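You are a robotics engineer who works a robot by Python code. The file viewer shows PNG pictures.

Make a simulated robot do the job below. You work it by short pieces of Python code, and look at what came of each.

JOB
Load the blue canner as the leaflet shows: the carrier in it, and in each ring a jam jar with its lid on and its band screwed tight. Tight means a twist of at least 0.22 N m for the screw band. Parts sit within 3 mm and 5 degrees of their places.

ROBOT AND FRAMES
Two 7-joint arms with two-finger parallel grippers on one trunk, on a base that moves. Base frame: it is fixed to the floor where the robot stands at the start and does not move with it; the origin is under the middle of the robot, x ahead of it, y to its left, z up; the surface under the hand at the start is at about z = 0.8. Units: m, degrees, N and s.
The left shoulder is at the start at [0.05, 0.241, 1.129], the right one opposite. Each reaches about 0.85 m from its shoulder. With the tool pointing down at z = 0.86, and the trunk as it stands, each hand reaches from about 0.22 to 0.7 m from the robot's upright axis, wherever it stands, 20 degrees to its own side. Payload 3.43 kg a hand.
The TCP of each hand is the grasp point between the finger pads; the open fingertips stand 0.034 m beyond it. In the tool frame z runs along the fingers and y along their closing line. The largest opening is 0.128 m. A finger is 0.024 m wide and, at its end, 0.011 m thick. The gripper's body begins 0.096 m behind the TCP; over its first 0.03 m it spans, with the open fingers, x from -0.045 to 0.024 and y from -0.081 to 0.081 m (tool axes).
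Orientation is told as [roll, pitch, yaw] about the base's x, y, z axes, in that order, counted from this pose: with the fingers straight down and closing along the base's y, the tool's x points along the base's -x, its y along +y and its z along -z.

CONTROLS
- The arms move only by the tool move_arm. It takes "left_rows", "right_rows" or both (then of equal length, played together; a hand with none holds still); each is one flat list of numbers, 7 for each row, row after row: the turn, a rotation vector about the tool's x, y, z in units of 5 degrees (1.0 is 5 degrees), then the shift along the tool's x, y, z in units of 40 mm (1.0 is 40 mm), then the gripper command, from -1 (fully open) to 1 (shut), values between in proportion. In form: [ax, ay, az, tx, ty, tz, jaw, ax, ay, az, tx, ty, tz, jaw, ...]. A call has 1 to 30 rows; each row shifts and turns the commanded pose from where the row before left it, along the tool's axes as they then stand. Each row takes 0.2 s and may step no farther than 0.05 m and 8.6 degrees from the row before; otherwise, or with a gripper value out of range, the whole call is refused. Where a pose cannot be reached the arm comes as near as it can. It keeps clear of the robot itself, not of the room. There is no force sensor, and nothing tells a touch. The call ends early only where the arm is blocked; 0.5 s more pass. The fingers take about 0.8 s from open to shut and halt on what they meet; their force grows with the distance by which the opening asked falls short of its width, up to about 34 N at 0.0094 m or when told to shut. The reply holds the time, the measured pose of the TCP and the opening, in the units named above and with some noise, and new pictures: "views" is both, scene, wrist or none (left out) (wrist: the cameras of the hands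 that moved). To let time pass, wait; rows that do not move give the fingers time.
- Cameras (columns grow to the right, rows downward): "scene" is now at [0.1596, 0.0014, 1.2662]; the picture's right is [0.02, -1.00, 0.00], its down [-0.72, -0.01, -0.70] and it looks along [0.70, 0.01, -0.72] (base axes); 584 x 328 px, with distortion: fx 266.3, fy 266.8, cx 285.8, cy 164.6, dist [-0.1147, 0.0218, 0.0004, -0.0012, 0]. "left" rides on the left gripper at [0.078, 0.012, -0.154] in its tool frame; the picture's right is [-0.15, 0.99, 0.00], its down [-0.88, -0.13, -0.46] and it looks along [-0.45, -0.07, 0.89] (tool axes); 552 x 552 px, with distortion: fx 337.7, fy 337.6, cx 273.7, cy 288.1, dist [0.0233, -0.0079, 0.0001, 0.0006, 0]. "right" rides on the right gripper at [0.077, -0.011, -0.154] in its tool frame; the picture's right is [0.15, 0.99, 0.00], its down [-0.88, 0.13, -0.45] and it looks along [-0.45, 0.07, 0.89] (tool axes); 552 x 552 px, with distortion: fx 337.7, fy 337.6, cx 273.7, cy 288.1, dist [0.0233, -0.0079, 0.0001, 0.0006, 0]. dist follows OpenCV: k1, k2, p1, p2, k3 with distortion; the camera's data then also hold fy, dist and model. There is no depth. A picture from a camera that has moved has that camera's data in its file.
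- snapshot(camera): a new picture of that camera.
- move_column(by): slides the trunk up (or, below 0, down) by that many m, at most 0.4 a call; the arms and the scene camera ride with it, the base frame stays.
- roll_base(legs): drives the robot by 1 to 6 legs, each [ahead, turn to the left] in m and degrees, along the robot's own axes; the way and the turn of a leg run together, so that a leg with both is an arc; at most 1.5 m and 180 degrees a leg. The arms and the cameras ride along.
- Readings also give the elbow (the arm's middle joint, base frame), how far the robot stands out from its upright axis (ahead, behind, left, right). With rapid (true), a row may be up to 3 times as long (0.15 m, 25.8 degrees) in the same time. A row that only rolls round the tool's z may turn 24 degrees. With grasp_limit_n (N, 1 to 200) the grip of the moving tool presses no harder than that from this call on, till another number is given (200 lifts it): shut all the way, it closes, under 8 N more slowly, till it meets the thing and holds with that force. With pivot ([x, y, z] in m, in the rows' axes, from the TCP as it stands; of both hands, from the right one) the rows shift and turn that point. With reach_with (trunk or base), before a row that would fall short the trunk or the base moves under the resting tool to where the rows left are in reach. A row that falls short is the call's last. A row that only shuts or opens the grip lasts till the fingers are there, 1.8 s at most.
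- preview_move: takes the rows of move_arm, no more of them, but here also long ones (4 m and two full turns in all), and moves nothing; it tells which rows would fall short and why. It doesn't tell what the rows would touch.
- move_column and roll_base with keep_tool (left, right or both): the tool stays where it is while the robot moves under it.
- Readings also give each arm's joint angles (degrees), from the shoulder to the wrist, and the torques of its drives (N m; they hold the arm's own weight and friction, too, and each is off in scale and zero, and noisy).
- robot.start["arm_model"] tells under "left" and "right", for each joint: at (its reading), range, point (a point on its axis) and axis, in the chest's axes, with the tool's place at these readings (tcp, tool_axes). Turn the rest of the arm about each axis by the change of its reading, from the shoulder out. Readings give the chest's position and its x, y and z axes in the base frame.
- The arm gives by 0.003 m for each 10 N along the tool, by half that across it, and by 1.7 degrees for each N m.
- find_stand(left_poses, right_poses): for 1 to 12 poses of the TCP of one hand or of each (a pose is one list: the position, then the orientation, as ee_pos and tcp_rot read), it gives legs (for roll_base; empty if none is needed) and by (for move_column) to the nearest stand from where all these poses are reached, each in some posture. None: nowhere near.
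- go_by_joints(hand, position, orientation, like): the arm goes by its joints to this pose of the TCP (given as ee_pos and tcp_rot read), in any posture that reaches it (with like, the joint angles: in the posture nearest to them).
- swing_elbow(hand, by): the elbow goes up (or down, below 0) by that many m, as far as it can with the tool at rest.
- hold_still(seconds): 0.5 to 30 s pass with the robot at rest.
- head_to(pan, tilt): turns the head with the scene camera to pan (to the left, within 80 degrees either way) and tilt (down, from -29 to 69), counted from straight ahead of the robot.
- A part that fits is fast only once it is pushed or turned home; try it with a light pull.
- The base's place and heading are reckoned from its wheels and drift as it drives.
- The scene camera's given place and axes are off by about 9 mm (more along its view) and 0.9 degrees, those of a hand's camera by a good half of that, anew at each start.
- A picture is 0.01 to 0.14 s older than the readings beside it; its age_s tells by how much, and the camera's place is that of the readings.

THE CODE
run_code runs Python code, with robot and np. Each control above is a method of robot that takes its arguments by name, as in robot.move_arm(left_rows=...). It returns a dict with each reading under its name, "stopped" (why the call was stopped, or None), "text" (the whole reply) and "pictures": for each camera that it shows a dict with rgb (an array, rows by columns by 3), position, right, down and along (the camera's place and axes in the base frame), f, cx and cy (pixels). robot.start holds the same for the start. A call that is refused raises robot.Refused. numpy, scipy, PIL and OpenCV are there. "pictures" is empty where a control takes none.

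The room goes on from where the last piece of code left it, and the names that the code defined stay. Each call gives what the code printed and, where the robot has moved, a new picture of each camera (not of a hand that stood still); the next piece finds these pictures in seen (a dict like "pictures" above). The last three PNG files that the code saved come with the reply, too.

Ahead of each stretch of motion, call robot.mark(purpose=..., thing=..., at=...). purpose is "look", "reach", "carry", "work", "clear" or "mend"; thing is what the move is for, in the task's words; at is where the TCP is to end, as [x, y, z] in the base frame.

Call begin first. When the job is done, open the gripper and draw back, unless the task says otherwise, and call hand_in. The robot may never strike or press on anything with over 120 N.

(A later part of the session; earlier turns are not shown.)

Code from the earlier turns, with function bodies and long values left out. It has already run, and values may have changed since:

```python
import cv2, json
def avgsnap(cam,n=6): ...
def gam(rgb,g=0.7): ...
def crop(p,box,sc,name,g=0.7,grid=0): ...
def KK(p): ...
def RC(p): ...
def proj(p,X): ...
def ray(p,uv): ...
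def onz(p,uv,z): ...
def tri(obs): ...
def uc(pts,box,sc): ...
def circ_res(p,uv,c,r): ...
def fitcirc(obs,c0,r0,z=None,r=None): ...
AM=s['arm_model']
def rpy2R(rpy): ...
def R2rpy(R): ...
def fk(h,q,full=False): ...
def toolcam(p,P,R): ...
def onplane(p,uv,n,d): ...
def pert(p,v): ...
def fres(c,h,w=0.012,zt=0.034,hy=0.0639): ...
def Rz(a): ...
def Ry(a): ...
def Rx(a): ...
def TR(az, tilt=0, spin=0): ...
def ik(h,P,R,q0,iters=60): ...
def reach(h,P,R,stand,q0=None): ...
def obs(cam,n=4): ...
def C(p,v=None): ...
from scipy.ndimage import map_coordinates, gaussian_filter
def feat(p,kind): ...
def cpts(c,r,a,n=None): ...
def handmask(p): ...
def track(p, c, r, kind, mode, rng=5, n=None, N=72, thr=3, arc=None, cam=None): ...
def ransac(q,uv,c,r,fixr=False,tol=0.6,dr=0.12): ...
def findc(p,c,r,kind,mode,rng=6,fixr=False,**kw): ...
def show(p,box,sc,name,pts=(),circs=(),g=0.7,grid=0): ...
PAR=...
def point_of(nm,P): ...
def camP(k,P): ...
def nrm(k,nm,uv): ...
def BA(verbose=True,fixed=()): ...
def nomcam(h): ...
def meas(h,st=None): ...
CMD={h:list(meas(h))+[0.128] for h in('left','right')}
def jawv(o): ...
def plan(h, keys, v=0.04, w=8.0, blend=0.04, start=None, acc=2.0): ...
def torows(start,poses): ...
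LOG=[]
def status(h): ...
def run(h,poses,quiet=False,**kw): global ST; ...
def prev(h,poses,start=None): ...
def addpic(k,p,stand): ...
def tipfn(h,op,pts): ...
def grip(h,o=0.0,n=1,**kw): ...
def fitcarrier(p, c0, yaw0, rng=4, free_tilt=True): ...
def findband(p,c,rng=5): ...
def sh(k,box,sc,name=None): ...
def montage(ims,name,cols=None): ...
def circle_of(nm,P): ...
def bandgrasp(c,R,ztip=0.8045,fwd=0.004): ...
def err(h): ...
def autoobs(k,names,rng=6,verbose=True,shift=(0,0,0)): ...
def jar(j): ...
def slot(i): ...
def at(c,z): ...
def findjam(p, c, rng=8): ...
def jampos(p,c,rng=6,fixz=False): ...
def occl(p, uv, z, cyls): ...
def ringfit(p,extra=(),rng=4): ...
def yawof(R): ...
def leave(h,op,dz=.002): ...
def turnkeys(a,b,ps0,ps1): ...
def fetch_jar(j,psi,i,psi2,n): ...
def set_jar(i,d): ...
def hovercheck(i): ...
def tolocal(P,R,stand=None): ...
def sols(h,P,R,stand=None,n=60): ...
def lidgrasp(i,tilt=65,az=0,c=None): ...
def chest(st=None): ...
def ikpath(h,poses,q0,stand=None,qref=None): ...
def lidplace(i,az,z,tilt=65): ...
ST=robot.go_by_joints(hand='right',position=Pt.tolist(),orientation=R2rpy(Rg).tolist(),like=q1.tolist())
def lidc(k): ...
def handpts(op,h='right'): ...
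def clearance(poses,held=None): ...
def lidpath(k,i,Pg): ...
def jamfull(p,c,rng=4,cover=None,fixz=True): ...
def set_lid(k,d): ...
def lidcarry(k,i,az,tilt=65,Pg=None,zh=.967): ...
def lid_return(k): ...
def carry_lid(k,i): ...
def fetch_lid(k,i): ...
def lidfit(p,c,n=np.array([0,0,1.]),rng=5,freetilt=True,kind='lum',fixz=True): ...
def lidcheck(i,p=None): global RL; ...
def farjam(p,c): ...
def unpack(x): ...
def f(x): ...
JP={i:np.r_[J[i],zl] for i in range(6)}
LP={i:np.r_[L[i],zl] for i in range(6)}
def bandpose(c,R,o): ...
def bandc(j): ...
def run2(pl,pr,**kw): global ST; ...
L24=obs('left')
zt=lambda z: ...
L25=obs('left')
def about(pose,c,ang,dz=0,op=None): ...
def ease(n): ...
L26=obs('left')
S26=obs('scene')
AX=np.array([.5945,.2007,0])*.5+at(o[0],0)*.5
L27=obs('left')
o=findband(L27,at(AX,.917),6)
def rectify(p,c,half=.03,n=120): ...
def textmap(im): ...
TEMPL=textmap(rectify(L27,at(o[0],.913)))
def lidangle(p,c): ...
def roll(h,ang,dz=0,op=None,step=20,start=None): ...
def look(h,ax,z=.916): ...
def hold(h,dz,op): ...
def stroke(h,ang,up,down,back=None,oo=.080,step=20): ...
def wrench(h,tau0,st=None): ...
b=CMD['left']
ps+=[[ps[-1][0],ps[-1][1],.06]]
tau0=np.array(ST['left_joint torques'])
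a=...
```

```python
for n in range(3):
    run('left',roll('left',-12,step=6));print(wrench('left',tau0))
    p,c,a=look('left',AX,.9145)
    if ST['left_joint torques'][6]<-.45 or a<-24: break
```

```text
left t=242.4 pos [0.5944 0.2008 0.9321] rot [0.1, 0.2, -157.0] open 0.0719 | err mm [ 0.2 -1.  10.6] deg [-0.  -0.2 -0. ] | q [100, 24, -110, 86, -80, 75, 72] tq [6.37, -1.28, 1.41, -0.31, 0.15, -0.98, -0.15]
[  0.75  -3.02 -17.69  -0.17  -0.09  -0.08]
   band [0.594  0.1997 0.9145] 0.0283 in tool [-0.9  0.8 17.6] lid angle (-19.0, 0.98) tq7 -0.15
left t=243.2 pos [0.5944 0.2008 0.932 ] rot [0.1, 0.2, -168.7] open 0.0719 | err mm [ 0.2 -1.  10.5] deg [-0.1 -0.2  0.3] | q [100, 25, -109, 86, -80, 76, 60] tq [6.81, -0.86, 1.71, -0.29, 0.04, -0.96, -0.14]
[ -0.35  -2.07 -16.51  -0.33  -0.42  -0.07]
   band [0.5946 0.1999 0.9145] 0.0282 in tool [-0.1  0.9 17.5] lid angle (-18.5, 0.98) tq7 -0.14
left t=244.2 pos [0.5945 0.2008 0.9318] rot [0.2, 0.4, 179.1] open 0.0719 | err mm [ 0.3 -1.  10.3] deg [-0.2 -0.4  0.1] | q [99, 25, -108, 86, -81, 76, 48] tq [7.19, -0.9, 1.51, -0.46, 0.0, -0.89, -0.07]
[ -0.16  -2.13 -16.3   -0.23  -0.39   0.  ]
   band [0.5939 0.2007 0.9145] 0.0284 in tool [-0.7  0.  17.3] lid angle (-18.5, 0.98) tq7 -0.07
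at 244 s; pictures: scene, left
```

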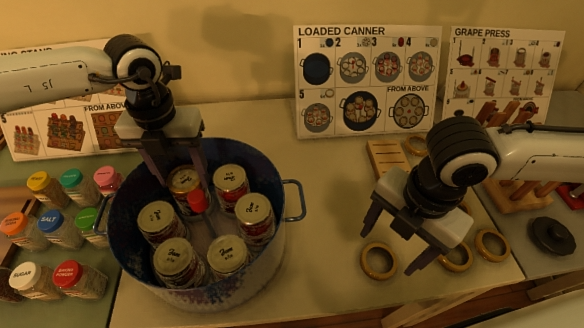

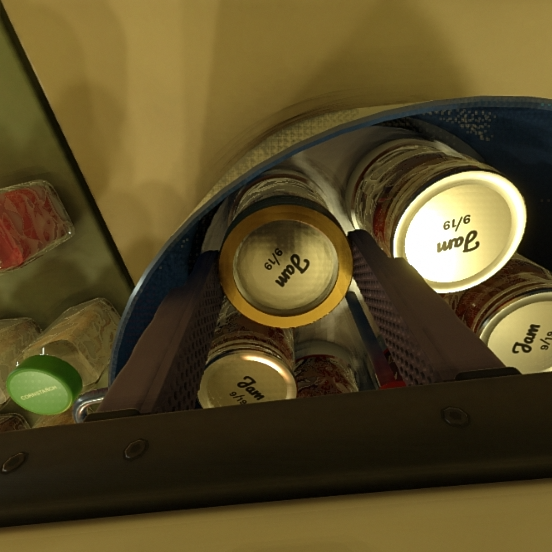

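```python
def regrip(h,back,oo=.080,extra=0.0):
    b=CMD[h];up=max(0,meas(h)[0][2]-b[0][2]-.001)
    ps=[[b[0]+[0,0,up*.5],b[1],b[2]],[b[0]+[0,0,up],b[1],b[2]]] if up>.003 else []
    ps+=[[b[0]+[0,0,up],b[1],oo]]
    if extra: ps+=[[b[0]+[0,0,up+extra],b[1],oo]]
    ps+=roll(h,back,start=ps[-1],step=22);ps+=[[ps[-1][0],ps[-1][1],.06]]
    return ps
run('left',regrip('left',66));tau0=np.array(ST['left_joint torques'])
p,c,a=look('left',AX,.914)
run('left',[hold('left',-.005*k,.06) for k in(1,2,3)]);print(wrench('left',tau0))
for n in range(3):
    run('left',roll('left',-22,step=8));print(wrench('left',tau0))
    p,c,a2=look('left',AX,.914)
    if ST['left_joint torques'][6]<-.4 or a2<a-4: break
```

```text
left t=247.0 pos [0.5946 0.2008 0.9318] rot [0.2, 0.2, -114.8] open 0.0725 | err mm [ 0.4 -1.   1. ] deg [ 0.1 -0.3  0.2] | q [103, 24, -113, 87, -77, 73, 114] tq [14.39, -0.23, 5.07, -1.8, -0.06, -0.16, -0.06]
   band [0.5959 0.2001 0.914 ] 0.0284 in tool [-0.1  1.4 17.8] lid angle (-18.5, 0.97) tq7 -0.06
left t=248.0 pos [0.5942 0.2    0.9296] rot [0.4, 0.4, -114.9] open 0.0725 | err mm [-0.  -1.8 13.8] deg [ 0.2 -0.5  0.1] | q [103, 24, -113, 86, -77, 73, 113] tq [4.92, -0.64, -0.18, -0.18, -0.14, -1.57, 0.11]
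[ -0.96  -0.78 -22.64  -0.93  -1.1    0.16]
left t=249.1 pos [0.5951 0.2006 0.9291] rot [0.1, 0.5, -136.6] open 0.0721 | err mm [ 0.9 -1.2 13.3] deg [ 0.3 -0.4  0.4] | q [101, 24, -112, 86, -78, 74, 92] tq [4.98, -1.95, 0.79, -0.44, -0.02, -1.25, -0.09]
[  1.85  -4.16 -20.58   0.    -0.09  -0.03]
   band [0.5939 0.1997 0.914 ] 0.0283 in tool [-1.6 -0.2 15.1] lid angle (-19.5, 0.97) tq7 -0.09
left t=250.2 pos [0.595  0.2007 0.9286] rot [0.2, 0.4, -158.9] open 0.0720 | err mm [ 0.8 -1.1 12.8] deg [-0.  -0.4  0.1] | q [100, 24, -110, 86, -80, 75, 70] tq [5.7, -0.65, 0.76, -0.37, -0.16, -0.73, -0.07]
[ -1.11  -0.78 -18.02  -0.3   -0.64  -0.01]
   band [0.5946 0.2006 0.914 ] 0.0285 in tool [-0.5 -0.1 14.6] lid angle (-18.5, 0.96) tq7 -0.07
left t=251.3 pos [0.5949 0.1991 0.9279] rot [0.1, 0.4, 179.1] open 0.0720 | err mm [ 0.7 -2.7 12.1] deg [-0.1 -0.4  0.1] | q [100, 25, -110, 86, -80, 75, 48] tq [5.35, -2.13, 0.88, -0.95, 0.06, -1.02, -0.06]
[  3.47  -4.88 -19.42   0.29   0.46  -0.  ]
   band [0.5937 0.1999 0.914 ] 0.0284 in tool [-1.3 -0.8 13.9] lid angle (-19.5, 0.98) tq7 -0.06
at 251 s; pictures: scene, left
```

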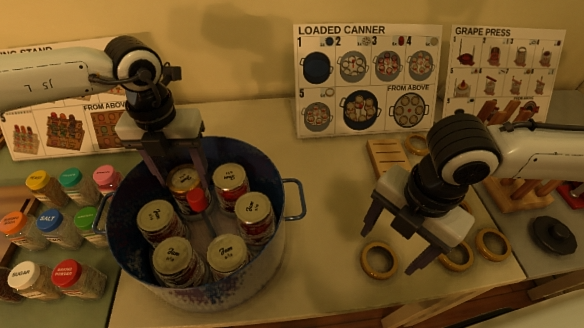

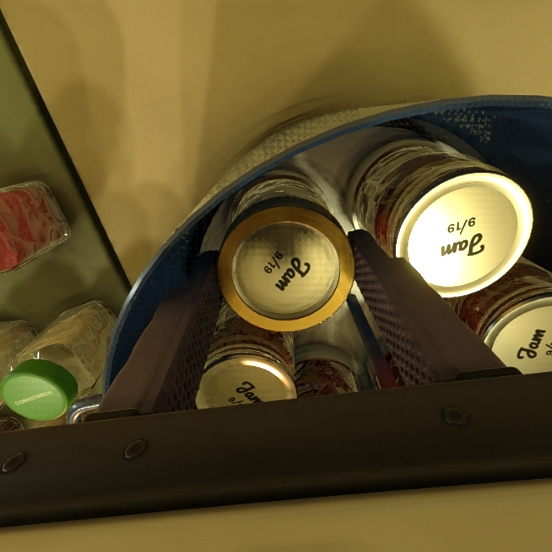

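```python
def lidpose(p,c):
    t=textmap(rectify(p,at(c,.913)));n=len(t)
    def sc(a,full=False):
        T=cv2.warpAffine(TEMPL,cv2.getRotationMatrix2D((n/2-.5,n/2-.5),a,1),(n,n))[12:-12,12:-12];M=cv2.matchTemplate(t,T,cv2.TM_CCOEFF_NORMED)
        return M if full else M.max()
    a=max(range(-180,180,4),key=sc);a=max(np.arange(a-4,a+4.1,.5),key=sc);M=sc(a,True);i,j=np.unravel_index(M.argmax(),M.shape);i=np.clip(i,1,23);j=np.clip(j,1,23)
    dj=.5*(M[i,j-1]-M[i,j+1])/(M[i,j-1]-2*M[i,j]+M[i,j+1]);di=.5*(M[i-1,j]-M[i+1,j])/(M[i-1,j]-2*M[i,j]+M[i+1,j])
    s_=.06/(n-1);return np.array([c[0]+(j+dj-12)*s_,c[1]-(i+di-12)*s_,.913]),a
def bandh(p,ax):
    o=findband(p,at(ax,.9145),6);q=C(p);cb=onz(q,proj(q,o[0]),.913)[0];ct,a=lidpose(p,cb)
    v=cb-q['position'];u=v[:2]/np.linalg.norm(v[:2]);tn=np.linalg.norm(v[:2])/-v[2];d=(cb-ct)[:2]
    cf=fitcirc([(q,o[2])],o[0],.0283,r=.0283)[0]
    return 'along %.2f across %.2f mm, tan %.2f, z by size %.4f, angle %.1f'%(d@u*1000,np.cross(u,d)*1000,tn,cf[2],a)
for nm,pp in(('L25',L25),('L26',L26),('L27',L27),('now',p)): print(nm,bandh(pp,AX))
S28=obs('scene')
montage([crop(L27,(205,180,365,340),4.5,None,g=.55),crop(p,(205,180,365,340),4.5,None,g=.55),crop(S26,(160,155,215,210),13,None,g=.55),crop(S28,(160,155,215,210),13,None,g=.55)],'a.png',2)
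```

```text
L25 along 2.00 across -0.54 mm, tan 0.07, z by size 0.9181, angle 5.0
L26 along 1.71 across 0.91 mm, tan 0.07, z by size 0.9178, angle 0.5
L27 along 1.79 across -0.01 mm, tan 0.44, z by size 0.9177, angle 0.5
now along 0.75 across -1.27 mm, tan 0.45, z by size 0.9148, angle -18.5
at 251 s; pictures: a.png
```

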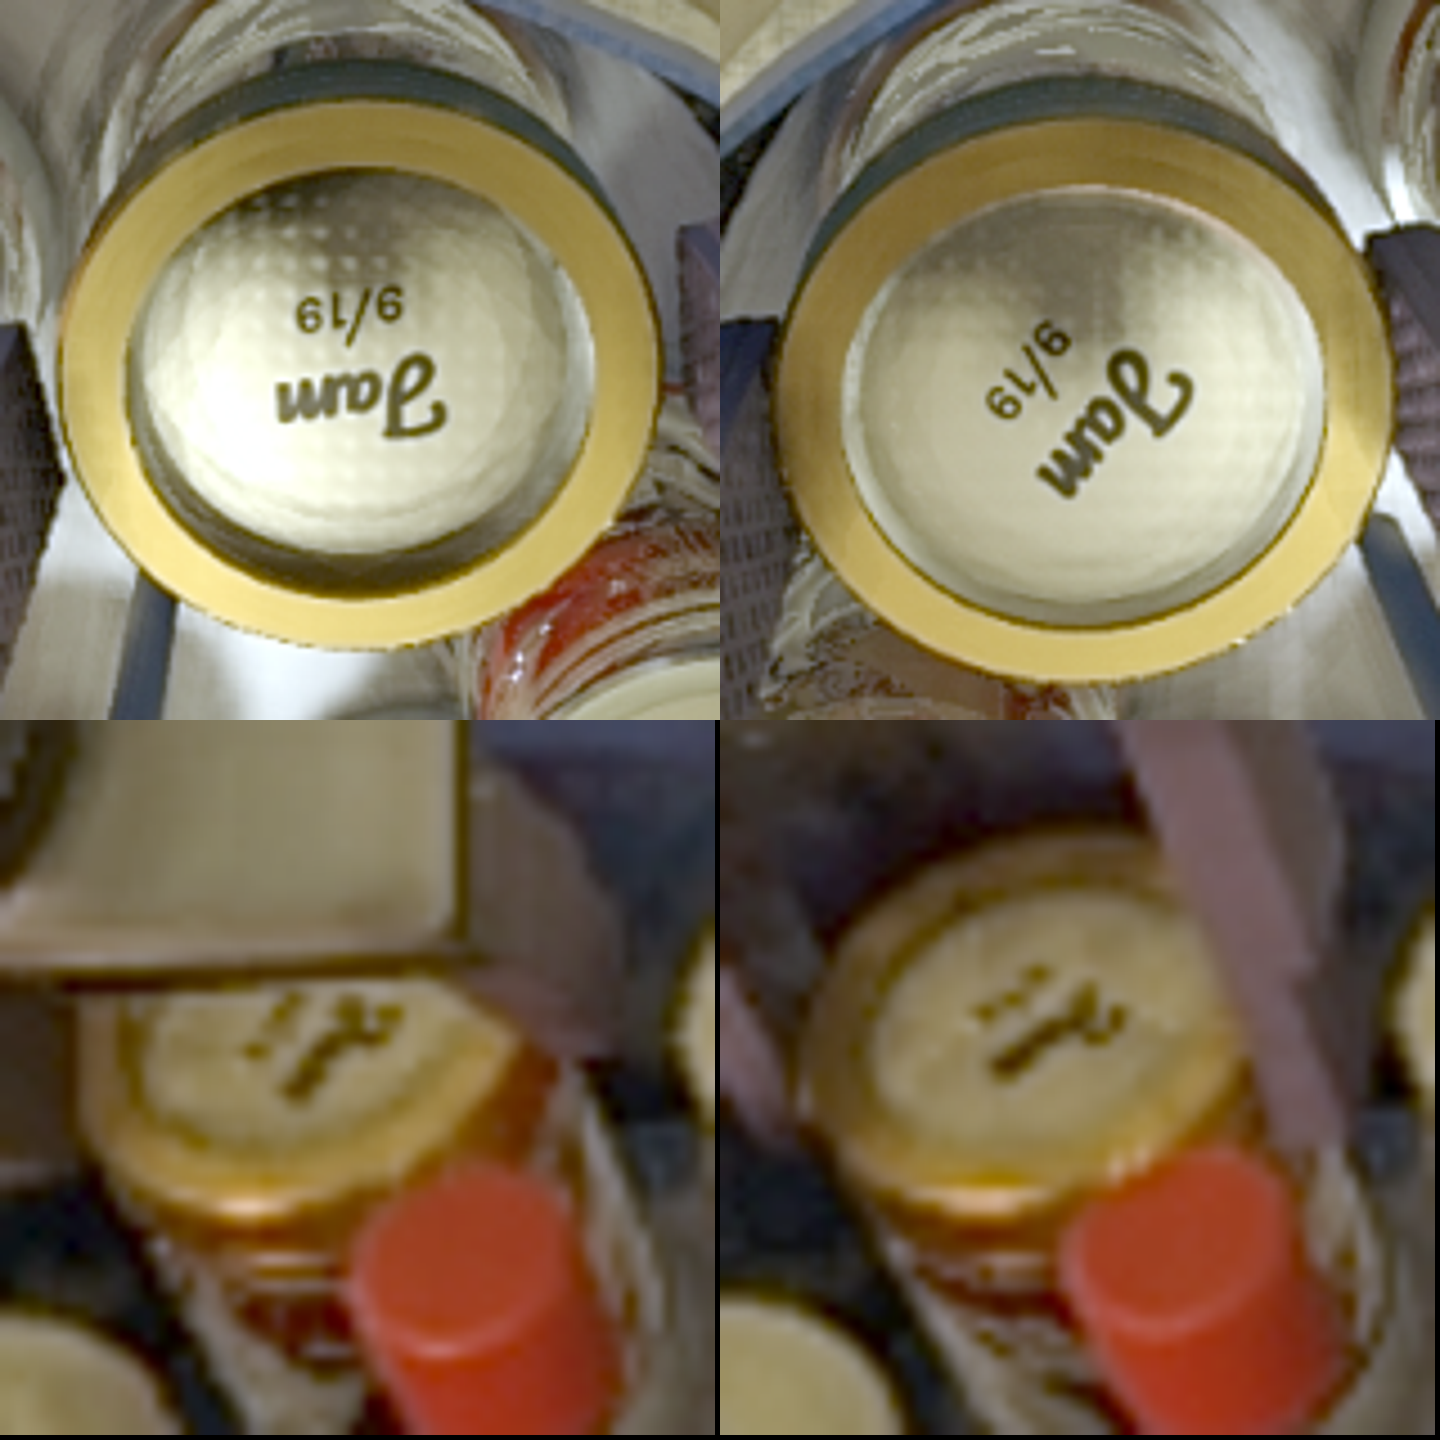

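```python
run('left',regrip('left',66,extra=.005));tau0=np.array(ST['left_joint torques'])
run('left',[hold('left',-.0045*k,.06) for k in(1,2,3)]);print(wrench('left',tau0))
a=-19
for n in range(3):
    run('left',roll('left',-22,step=8));print(wrench('left',tau0))
    p,c,a2=look('left',AX,.914);print('   ',bandh(p,AX))
    if ST['left_joint torques'][6]<-.4 or a2<a-4: break
```

```text
left t=254.4 pos [0.5941 0.2009 0.9327] rot [0.3, -0.1, -114.7] open 0.0715 | err mm [-0.1 -0.9  0.8] deg [-0.2 -0.2  0.3] | q [103, 24, -114, 87, -76, 73, 113] tq [14.36, 0.0, 5.16, -1.98, -0.04, -0.04, -0.14]
left t=255.4 pos [0.594  0.1985 0.9304] rot [0.4, 0.1, -114.8] open 0.0712 | err mm [-0.2 -3.3 12. ] deg [-0.1 -0.4  0.2] | q [103, 24, -114, 86, -77, 72, 113] tq [5.51, -1.88, 0.4, -0.98, -0.2, -1.39, -0.13]
[  3.57  -4.39 -21.81  -0.03  -0.04   0.01]
left t=256.6 pos [0.5945 0.1981 0.9301] rot [0.4, 0.1, -137.1] open 0.0711 | err mm [ 0.3 -3.7 11.7] deg [-0.2 -0.3 -0.1] | q [102, 24, -112, 86, -78, 74, 91] tq [5.7, -1.11, 1.07, -0.72, 0.07, -1.15, -0.12]
[  1.07  -2.8  -19.18  -0.39  -0.24   0.02]
   band [0.5948 0.2004 0.914 ] 0.0282 in tool [ 1.8 -1.6 16.1] lid angle (-19.0, 0.97) tq7 -0.12
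    along 0.03 across -0.18 mm, tan 0.45, z by size 0.9132, angle -19.5
left t=257.7 pos [0.5952 0.2006 0.929 ] rot [0.4, 0.4, -158.9] open 0.0711 | err mm [ 1.  -1.2 10.6] deg [-0.2 -0.5  0.1] | q [100, 24, -110, 86, -79, 74, 70] tq [5.53, -2.02, -0.07, -0.61, -0.04, -0.88, -0.11]
[  1.37  -4.01 -20.97   0.22  -0.15   0.03]
   band [0.5957 0.2006 0.914 ] 0.0281 in tool [ 0.3  0.  15. ] lid angle (-19.0, 0.97) tq7 -0.11
    along 0.06 across -0.68 mm, tan 0.45, z by size 0.9130, angle -19.5
left t=258.9 pos [0.5953 0.2006 0.9287] rot [0.3, 0.3, 179.4] open 0.0711 | err mm [ 1.1 -1.2 10.3] deg [-0.3 -0.3  0.4] | q [100, 25, -109, 86, -80, 76, 48] tq [7.15, -1.44, 1.02, -1.42, -0.31, -0.41, -0.15]
[  2.79  -3.27 -16.26   0.55   0.22  -0.01]
   band [0.5948 0.2    0.914 ] 0.0282 in tool [-0.6  0.5 14.7] lid angle (-20.0, 0.98) tq7 -0.15
    along 0.34 across -1.06 mm, tan 0.45, z by size 0.9137, angle -19.5
at 259 s; pictures: scene
```

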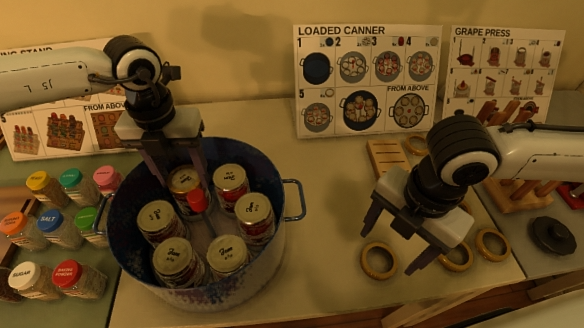

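```python
run('left',regrip('left',66,extra=.004));tau0=np.array(ST['left_joint torques'])
run('left',[hold('left',-.0045*k,.06) for k in(1,2,3)]);print(wrench('left',tau0))
a=-19.5
for n in range(3):
    run('left',roll('left',-22,step=8));print(wrench('left',tau0))
    p,c,a2=look('left',AX,.913);print('   ',bandh(p,AX))
    if ST['left_joint torques'][6]<-.4 or a2<a-4: break
crop(p,(205,180,365,340),6,'a.png',g=.55)
```

```text
left t=262.2 pos [0.5924 0.2008 0.9325] rot [0.0, -0.1, -114.8] open 0.0724 | err mm [-1.8 -1.   0.8] deg [-0.1  0.   0.2] | q [103, 24, -114, 87, -76, 73, 113] tq [14.34, 0.33, 5.08, -1.39, 0.04, -0.1, -0.03]
left t=263.2 pos [0.5938 0.1997 0.9308] rot [0.3, 0.1, -114.6] open 0.0727 | err mm [-0.4 -2.1 12.6] deg [-0.  -0.3  0.4] | q [103, 24, -114, 86, -77, 73, 113] tq [5.11, -1.7, -0.13, -0.56, -0.35, -1.53, -0.07]
[  4.7   -4.67 -23.43   0.1   -0.01  -0.04]
left t=264.4 pos [0.5955 0.2003 0.929 ] rot [0.4, 0.3, -136.6] open 0.0722 | err mm [ 1.3 -1.5 10.8] deg [-0.1 -0.5  0.4] | q [102, 24, -112, 86, -78, 74, 92] tq [6.24, -1.21, 0.68, -0.8, -0.28, -0.72, -0.32]
[  4.61  -3.31 -18.53   0.35   0.53  -0.29]
   band [0.595  0.2005 0.913 ] 0.0283 in tool [-0.3 -0.6 16. ] lid angle (-22.5, 0.96) tq7 -0.32
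    along -0.34 across -0.54 mm, tan 0.44, z by size 0.9130, angle -22.5
left t=265.5 pos [0.5946 0.2    0.93  ] rot [0.0, 0.4, -158.3] open 0.0722 | err mm [ 0.4 -1.8 11.8] deg [ 0.1 -0.4  0.7] | q [100, 24, -110, 86, -79, 75, 70] tq [5.44, -1.19, 0.76, -0.63, -0.03, -1.0, -0.31]
[  4.13  -3.57 -19.58   0.05   0.5   -0.28]
   band [0.596  0.1994 0.913 ] 0.0283 in tool [ 1.   1.1 17. ] lid angle (-44.0, 0.99) tq7 -0.31
    along -0.30 across -0.52 mm, tan 0.45, z by size 0.9133, angle -44.0
at 265 s; pictures: scene, left, a.png
```

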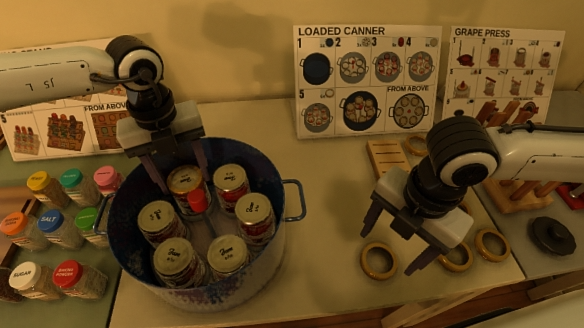

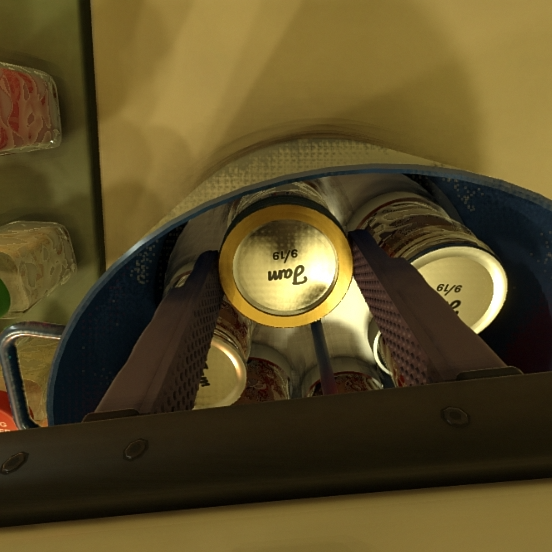

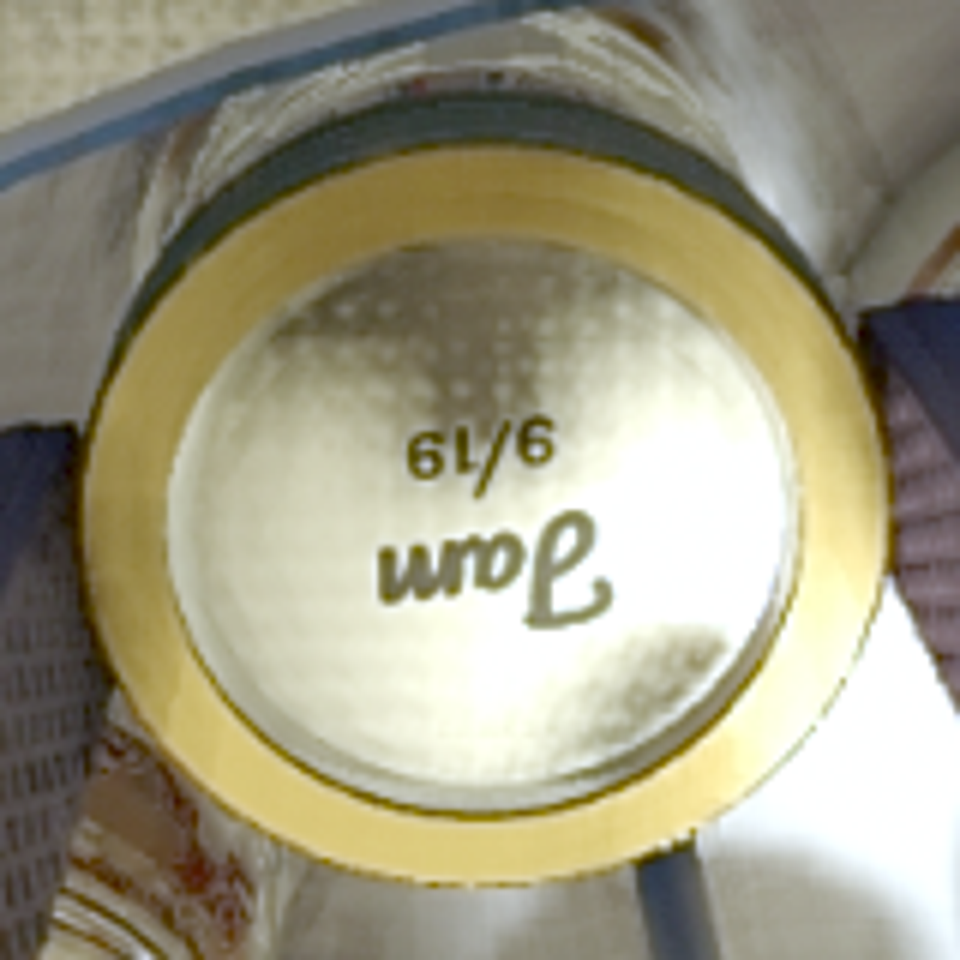

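```python
import inspect
pl=obs('left',3);pr=obs('right',3);psn=obs('scene',3)
crop(pl,(0,0,552,552),1.6,'l.png');crop(pr,(0,0,552,552),1.6,'r.png');crop(psn,(0,0,584,328),2,'s.png')
```

```text
at 265 s; pictures: l.png, r.png, s.png
```

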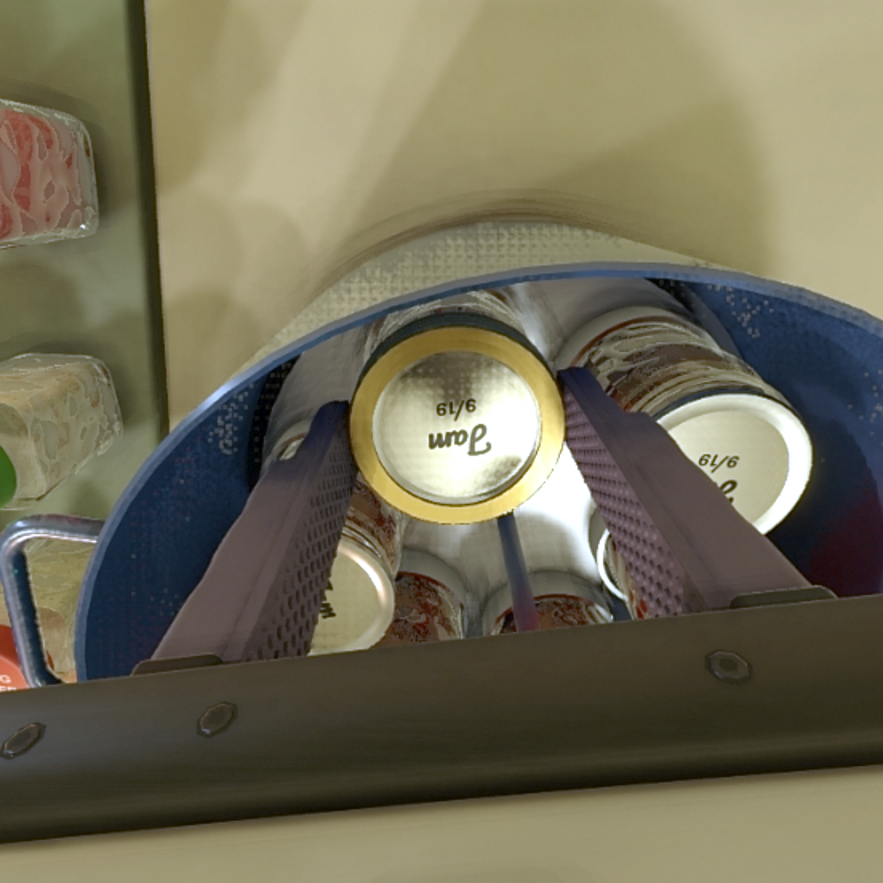

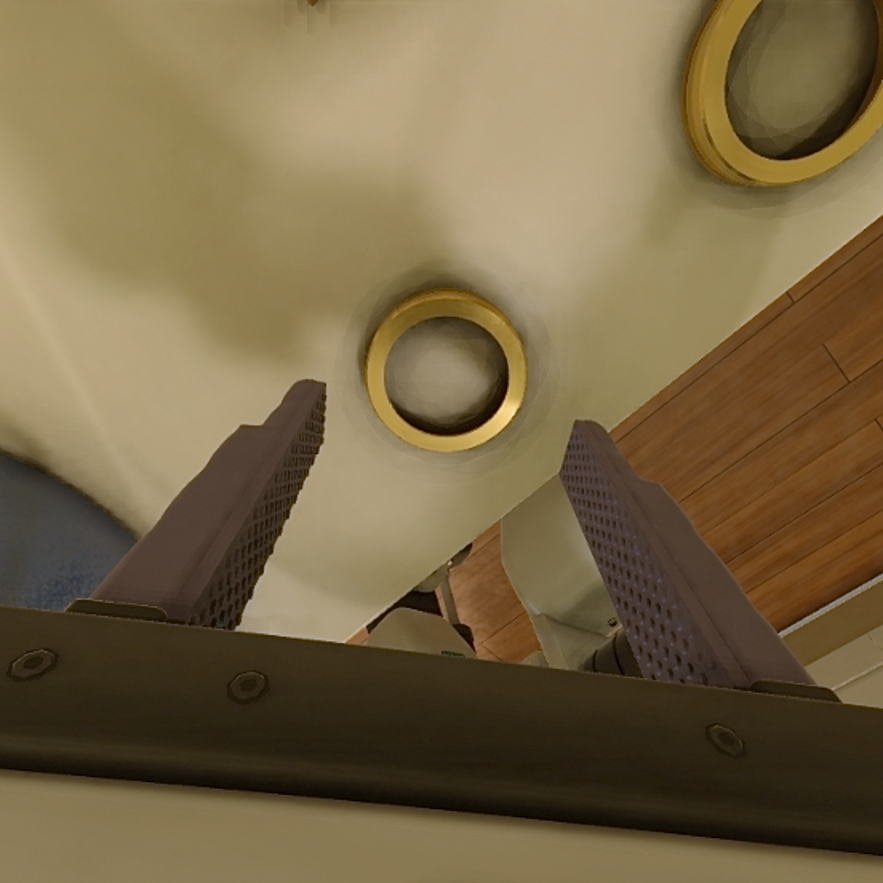

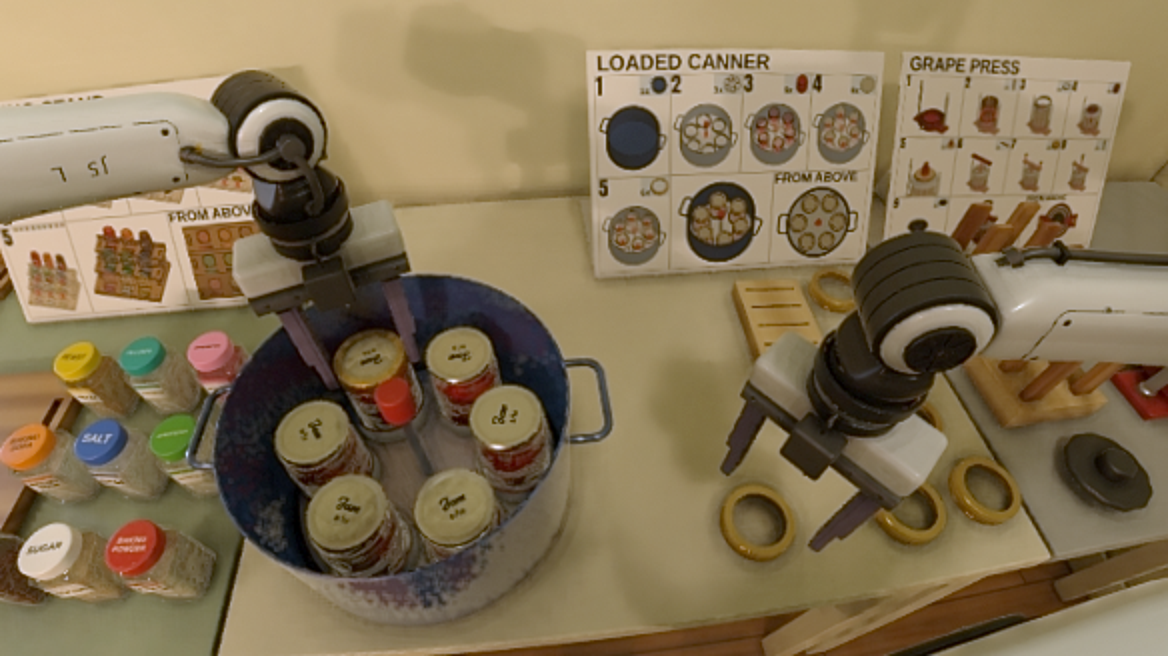

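```python
print({k:round(float(v),4) for k,v in PAR.items()})
print(JP,LP,AX)
for h,c,s in LOG[-26:]:
    P=np.array(s[h+'_ee_pos']);print(h,s['time_s'],'cmd',c[0].round(4),'op',c[2],'err',((P-c[0])*1000).round(1),s[h+'_tcp_rot'],s[h+'_opening'],s[h+'_joint torques'])
print(AM['left']['range'],AM['right']['range'])
crop(psn,(90,110,310,320),5,'s.png');crop(pl,(130,130,450,400),3.4,'l.png')
```

```text
{'jz': 0.8915, 'jr': 0.0296, 'rimx': 0.5146, 'rimy': 0.1497, 'rimz': 0.9612, 'rimr': 0.1489, 'cx': 0.8241, 'cy': 0.1064, 'kz': 0.9631, 'pz': 0.8081, 'cyaw': 0.2133, 'cR': 0.093, 'rr': 0.039, 'rz': 0.8287, 'pr': 0.1375, 'fw': 0.0116, 'fz': 0.0342, 'fy': 0.065, 'jxa': 0.4901, 'jya': -0.0915, 'jxb': 0.597, 'jyb': -0.0877, 'jxc': 0.6055, 'jyc': -0.181, 'jxd': 0.7098, 'jyd': -0.0788, 'jxe': 0.7279, 'jye': -0.1683, 'jxf': 0.6739, 'jyf': -0.4397, 'scene0': -0.0023, 'scene1': -0.0022, 'scene2': -0.0121, 'scene3': -0.0041, 'scene4': -0.0114, 'scene5': -0.0017, 'left0': -0.0064, 'left1': 0.0011, 'left2': 0.0066, 'left3': 0.0005, 'left4': 0.0002, 'left5': -0.0029, 'right0': -0.0038, 'right1': -0.0039, 'right2': 0.0026, 'right3': -0.0051, 'right4': 0.0003, 'right5': 0.0058, 'st0_0': -0.0025, 'st0_1': 0.0001, 'st0_2': 0.0001, 'st0_3': -0.0077, 'S0_0': 0.0, 'S0_1': -0.0001, 'S0_2': 0.0002, 'S0_3': -0.0003, 'S0_4': -0.0006, 'S0_5': -0.0003, 'S1_0': 0.0001, 'S1_1': 0.0001, 'S1_2': -0.0004, 'S1_3': 0.0001, 'S1_4': 0.0003, 'S1_5': -0.0015, 'L0_0': 0.0002, 'L0_1': 0.0001, 'L0_2': -0.0, 'L0_3': 0.001, 'L0_4': -0.0011, 'L0_5': 0.0014, 'R0_0': -0.0, 'R0_1': -0.0003, 'R0_2': 0.0002, 'R0_3': -0.0012, 'R0_4': 0.0001, 'R0_5': -0.0004, 'S2_0': -0.0003, 'S2_1': -0.0001, 'S2_2': -0.0, 'S2_3': 0.0003, 'S2_4': -0.0001, 'S2_5': 0.0011, 'L2_0': 0.0006, 'L2_1': 0.0002, 'L2_2': -0.0008, 'L2_3': -0.0001, 'L2_4':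 0.0004, 'L2_5': 0.0005, 'R2_0': 0.0003, 'R2_1': -0.0003, 'R2_2': 0.0001, 'R2_3': 0.0, 'R2_4': -0.0003, 'R2_5': -0.0004, 'L3_0': 0.0, 'L3_1': -0.0, 'L3_2': -0.0002, 'L3_3': -0.0005, 'L3_4': 0.0001, 'L3_5': -0.0006, 'S3_0': 0.0, 'S3_1': -0.0, 'S3_2': 0.0, 'S3_3': 0.0, 'S3_4': 0.0, 'S3_5': 0.0, 'rimo': 0.1493, 'L5_0': -0.0001, 'L5_1': -0.0006, 'L5_2': 0.0001, 'L5_3': -0.0006, 'L5_4': -0.0003, 'L5_5': 0.0009, 'L6_0': -0.0, 'L6_1': -0.0, 'L6_2': 0.0, 'L6_3': -0.0, 'L6_4': 0.0, 'L6_5': 0.0, 'L4_0': 0.0001, 'L4_1': -0.0004, 'L4_2': 0.0001, 'L4_3': -0.0012, 'L4_4': -0.0001, 'L4_5': 0.0007, 'S6_0': 0.0, 'S6_1': 0.0, 'S6_2': -0.0, 'S6_3': -0.0, 'S6_4': -0.0, 'S6_5': -0.0, 'px': 0.5166, 'py': 0.1481, 'ppz': 0.8123, 'pa': 0.0333, 'bz': 0.8159, 'bri': 0.0281, 'bx1': 0.449, 'by1': -0.1909, 'bx2': 0.4504, 'by2': -0.3611, 'bx3': 0.4617, 'by3': -0.4622, 'bx4': 0.5546, 'by4': -0.4101, 'bx5': 0.7744, 'by5': -0.3967, 'bx6': 0.8817, 'by6': 0.3062, 'rimi': 0.1467, 'L8_0': 0.0007, 'L8_1': 0.0005, 'L8_2': 0.0, 'L8_3': 0.0016, 'L8_4': 0.0009, 'L8_5': 0.0015, 'st1_0': 0.0002, 'st1_1': 0.0, 'st1_2': -0.0001, 'st1_3': -0.0121, 'L9_0': 0.0002, 'L9_1': 0.0001, 'L9_2': 0.0004, 'L9_3': 0.0004, 'L9_4': -0.0006, 'L9_5': -0.0001, 'R10_0': 0.0001, 'R10_1': 0.0001, 'R10_2': -0.0001, 'R10_3': 0.0002, 'R10_4': -0.0017, 'R10_5': 0.0001, 'S10_0': 0.0001, 'S10_1': 0.0001, 'S10_2': 0.0002, 'S10_3': -0.0002, 'S10_4': 0.0002, 'S10_5': 0.0006}
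{0: array([0.595, 0.202, 0.912]), 1: array([0.5091, 0.2405, 0.912 ]), 2: array([0.4312, 0.1898, 0.912 ]), 3: array([0.4373, 0.0983, 0.912 ]), 4: array([0.5227, 0.0563, 0.912 ]), 5: array([0.5997, 0.1094, 0.912 ])} {0: array([0.5935, 0.1998, 0.912 ]), 1: array([0.5101, 0.239 , 0.912 ]), 2: array([0.4342, 0.1891, 0.912 ]), 3: array([0.4381, 0.0983, 0.912 ]), 4: array([0.5236, 0.0594, 0.912 ]), 5: array([0.5976, 0.1096, 0.912 ])} [0.5938 0.2008 0.    ]
left 224.2 cmd [0.5942 0.2018 0.9375] op 0.081 err [-0.3 -1.1  1.4] [0.2, -0.2, -115.1] 0.0809 [15.15, 0.66, 5.2, -1.72, -0.1, -0.18, -0.07]
left 224.9 cmd [0.5942 0.2018 0.9375] op 0.06 err [-0.3 -1.2  1.4] [0.1, 0.1, -115.2] 0.0713 [14.8, -0.05, 5.63, -2.1, 0.1, -0.1, -0.09]
left 226.5 cmd [0.5942 0.2018 0.9345] op 0.06 err [-0.5 -0.4  2.3] [0.0, 0.1, 179.2] 0.0712 [12.94, 0.0, 5.22, -1.28, -0.04, -0.37, -0.11]
left 231.0 cmd [0.5942 0.2018 0.9335] op 0.06 err [ 0.8 -2.5  1.5] [0.1, 0.1, 178.7] 0.0723 [13.22, -0.18, 4.79, -1.34, 0.06, -0.07, -0.12]
left 235.4 cmd [0.5942 0.2018 0.9325] op 0.06 err [-0.  -1.6  1.8] [0.3, 0.0, 179.0] 0.0719 [13.15, 0.51, 4.49, -1.39, -0.03, -0.12, -0.12]
left 238.3 cmd [0.5942 0.2018 0.9335] op 0.06 err [ 0.1 -1.8  0.3] [0.1, -0.2, -114.9] 0.0719 [14.63, 0.09, 5.3, -1.63, -0.05, -0.11, -0.07]
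left 239.2 cmd [0.5942 0.2018 0.9215] op 0.06 err [-0.1 -1.8 11.7] [0.1, -0.1, -114.9] 0.072 [5.24, -1.72, -0.02, -0.47, -0.46, -1.62, -0.01]
left 240.3 cmd [0.5942 0.2018 0.9215] op 0.06 err [-0.  -2.  11.2] [0.2, 0.2, -129.8] 0.0719 [6.02, -1.24, 0.83, -0.3, 0.0, -1.02, -0.1]
left 241.3 cmd [0.5942 0.2018 0.9215] op 0.06 err [ 0.2 -1.  10.8] [0.1, 0.4, -144.9] 0.0719 [7.56, -1.46, 1.13, -0.48, -0.15, -0.84, -0.15]
left 242.4 cmd [0.5942 0.2018 0.9215] op 0.06 err [ 0.2 -1.  10.6] [0.1, 0.2, -157.0] 0.0719 [6.37, -1.28, 1.41, -0.31, 0.15, -0.98, -0.15]
left 243.2 cmd [0.5942 0.2018 0.9215] op 0.06 err [ 0.2 -1.  10.5] [0.1, 0.2, -168.7] 0.0719 [6.81, -0.86, 1.71, -0.29, 0.04, -0.96, -0.14]
left 244.2 cmd [0.5942 0.2018 0.9215] op 0.06 err [ 0.3 -1.  10.3] [0.2, 0.4, 179.1] 0.0719 [7.19, -0.9, 1.51, -0.46, 0.0, -0.89, -0.07]
left 247.0 cmd [0.5942 0.2018 0.9308] op 0.06 err [ 0.4 -1.   1. ] [0.2, 0.2, -114.8] 0.0725 [14.39, -0.23, 5.07, -1.8, -0.06, -0.16, -0.06]
left 248.0 cmd [0.5942 0.2018 0.9158] op 0.06 err [-0.  -1.8 13.8] [0.4, 0.4, -114.9] 0.0725 [4.92, -0.64, -0.18, -0.18, -0.14, -1.57, 0.11]
left 249.1 cmd [0.5942 0.2018 0.9158] op 0.06 err [ 0.9 -1.2 13.3] [0.1, 0.5, -136.6] 0.0721 [4.98, -1.95, 0.79, -0.44, -0.02, -1.25, -0.09]
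left 250.2 cmd [0.5942 0.2018 0.9158] op 0.06 err [ 0.8 -1.1 12.8] [0.2, 0.4, -158.9] 0.072 [5.7, -0.65, 0.76, -0.37, -0.16, -0.73, -0.07]
left 251.3 cmd [0.5942 0.2018 0.9158] op 0.06 err [ 0.7 -2.7 12.1] [0.1, 0.4, 179.1] 0.072 [5.35, -2.13, 0.88, -0.95, 0.06, -1.02, -0.06]
left 254.4 cmd [0.5942 0.2018 0.9319] op 0.06 err [-0.1 -0.9  0.8] [0.3, -0.1, -114.7] 0.0715 [14.36, 0.0, 5.16, -1.98, -0.04, -0.04, -0.14]
left 255.4 cmd [0.5942 0.2018 0.9184] op 0.06 err [-0.2 -3.3 12. ] [0.4, 0.1, -114.8] 0.0712 [5.51, -1.88, 0.4, -0.98, -0.2, -1.39, -0.13]
left 256.6 cmd [0.5942 0.2018 0.9184] op 0.06 err [ 0.3 -3.7 11.7] [0.4, 0.1, -137.1] 0.0711 [5.7, -1.11, 1.07, -0.72, 0.07, -1.15, -0.12]
left 257.7 cmd [0.5942 0.2018 0.9184] op 0.06 err [ 1.  -1.2 10.6] [0.4, 0.4, -158.9] 0.0711 [5.53, -2.02, -0.07, -0.61, -0.04, -0.88, -0.11]
left 258.9 cmd [0.5942 0.2018 0.9184] op 0.06 err [ 1.1 -1.2 10.3] [0.3, 0.3, 179.4] 0.0711 [7.15, -1.44, 1.02, -1.42, -0.31, -0.41, -0.15]
left 262.2 cmd [0.5942 0.2018 0.9317] op 0.06 err [-1.8 -1.   0.8] [0.0, -0.1, -114.8] 0.0724 [14.34, 0.33, 5.08, -1.39, 0.04, -0.1, -0.03]
left 263.2 cmd [0.5942 0.2018 0.9182] op 0.06 err [-0.4 -2.1 12.6] [0.3, 0.1, -114.6] 0.0727 [5.11, -1.7, -0.13, -0.56, -0.35, -1.53, -0.07]
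left 264.4 cmd [0.5942 0.2018 0.9182] op 0.06 err [ 1.3 -1.5 10.8] [0.4, 0.3, -136.6] 0.0722 [6.24, -1.21, 0.68, -0.8, -0.28, -0.72, -0.32]
left 265.5 cmd [0.5942 0.2018 0.9182] op 0.06 err [ 0.4 -1.8 11.8] [0.0, 0.4, -158.3] 0.0722 [5.44, -1.19, 0.76, -0.63, -0.03, -1.0, -0.31]
[[-66.0, 170.0], [-23.0, 147.0], [-147.0, 147.0], [2.0, 144.0], [-164.0, 164.0], [-115.0, 115.0], [-172.0, 172.0]] [[-66.0, 170.0], [-23.0, 147.0], [-147.0, 147.0], [2.0, 144.0], [-164.0, 164.0], [-115.0, 115.0], [-172.0, 172.0]]
at 265 s; pictures: s.png, l.png
```

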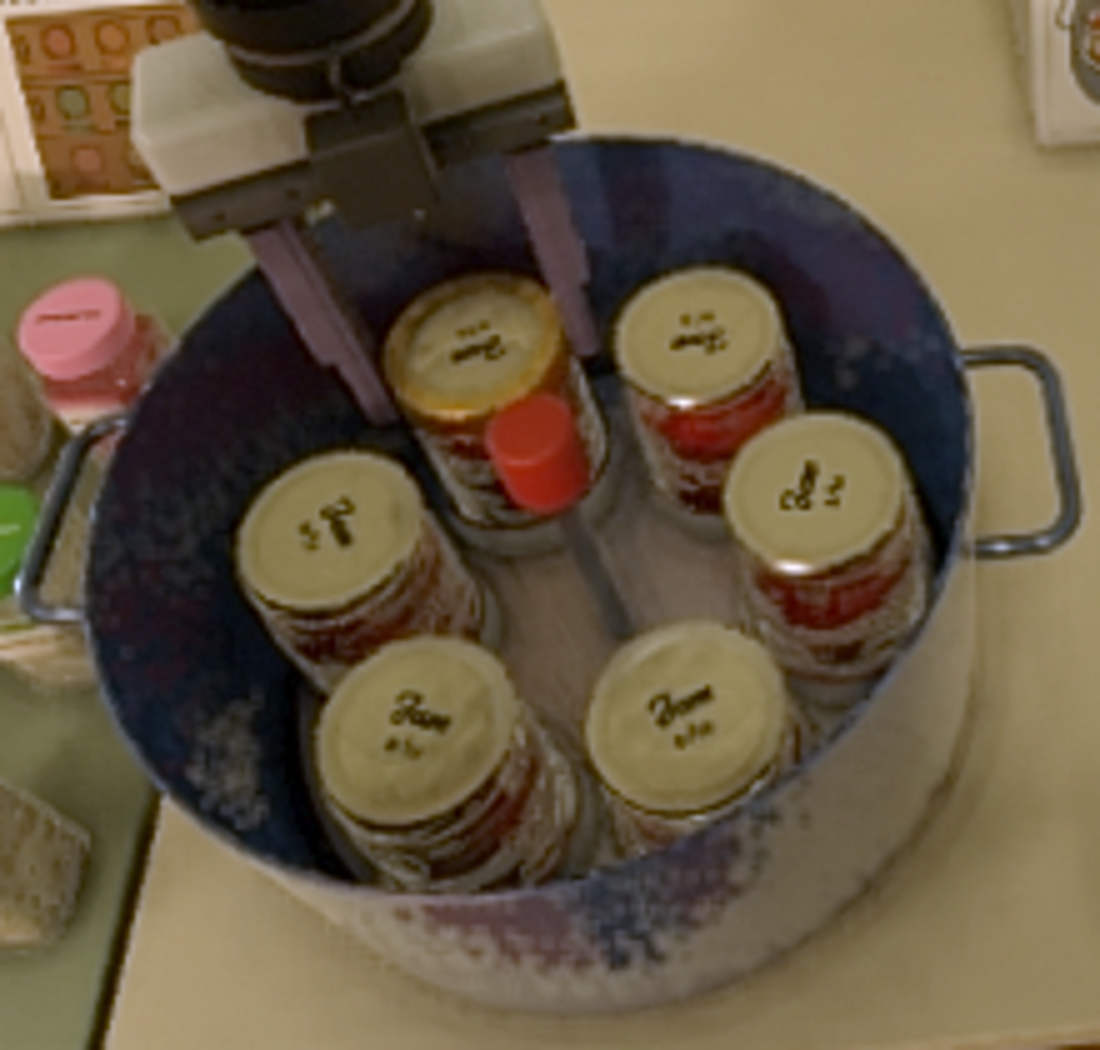

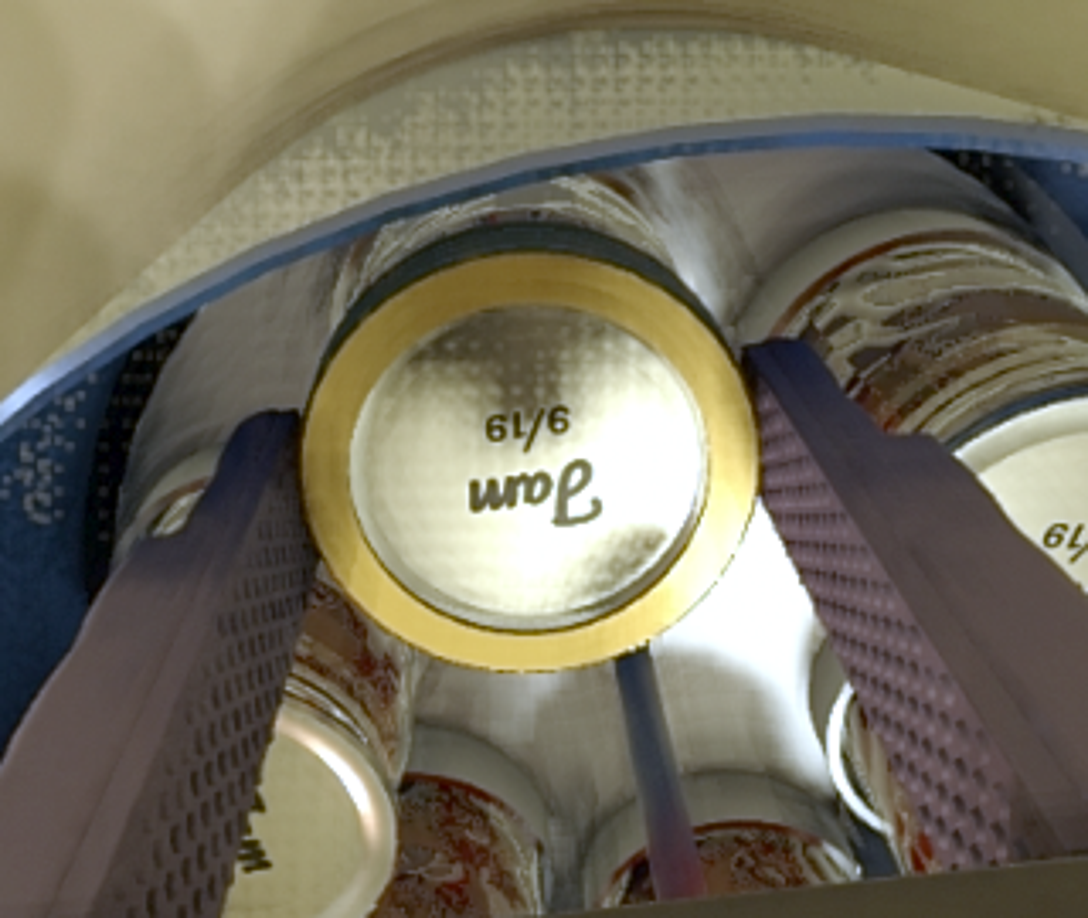

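```python
o=[robot.snapshot(camera='left') for i in range(4)]
print(o[0].keys())
for x in o: print(x.get('time_s'),x.get('left_joint torques'),x['text'][:200])
```

```text
dict_keys(['stopped', 'text', 'taken', 'pictures'])
None None taken
None None taken
None None taken
None None taken
at 265 s; pictures: none, as the robot has not moved
```

```python
h='left'
robot.mark(purpose='work',thing='screw band',at=[0.594,0.201,0.929])
b=CMD[h]
ps=[[b[0]+[0,0,-.005],b[1],.06],[b[0]+[0,0,-.0095],b[1],.06]]
ps+=roll(h,-11,start=ps[-1],step=8)
run(h,ps);p,cb,a=look(h,AX,.913)
run(h,roll(h,-11,step=8));p,cb,a=look(h,AX,.913)
crop(p,(130,130,450,400),3,'l.png')
```

```text
left t=266.6 pos [0.5946 0.2001 0.922 ] rot [0.1, 0.9, -169.6] open 0.0722 | err mm [ 0.4 -1.7 13.3] deg [ 0.1 -0.9  0.4] | q [99, 24, -110, 86, -81, 74, 60] tq [4.17, -0.73, -0.27, -0.15, 0.08, -0.65, -0.31]
   band [0.5949 0.1996 0.913 ] 0.0283 in tool [0.  0.5 9. ] lid angle (-54.0, 0.99) tq7 -0.31
left t=267.3 pos [0.596  0.1993 0.9212] rot [-0.1, 0.7, 179.3] open 0.0722 | err mm [ 1.8 -2.5 12.5] deg [ 0.1 -0.7  0.3] | q [99, 24, -110, 86, -81, 75, 48] tq [5.07, -1.5, -0.1, -0.72, -0.28, -0.81, -0.28]
   band [0.5952 0.2011 0.913 ] 0.0281 in tool [-0.9 -1.7  8.2] lid angle (-65.0, 0.98) tq7 -0.28
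at 267 s; pictures: scene, left, l.png
```

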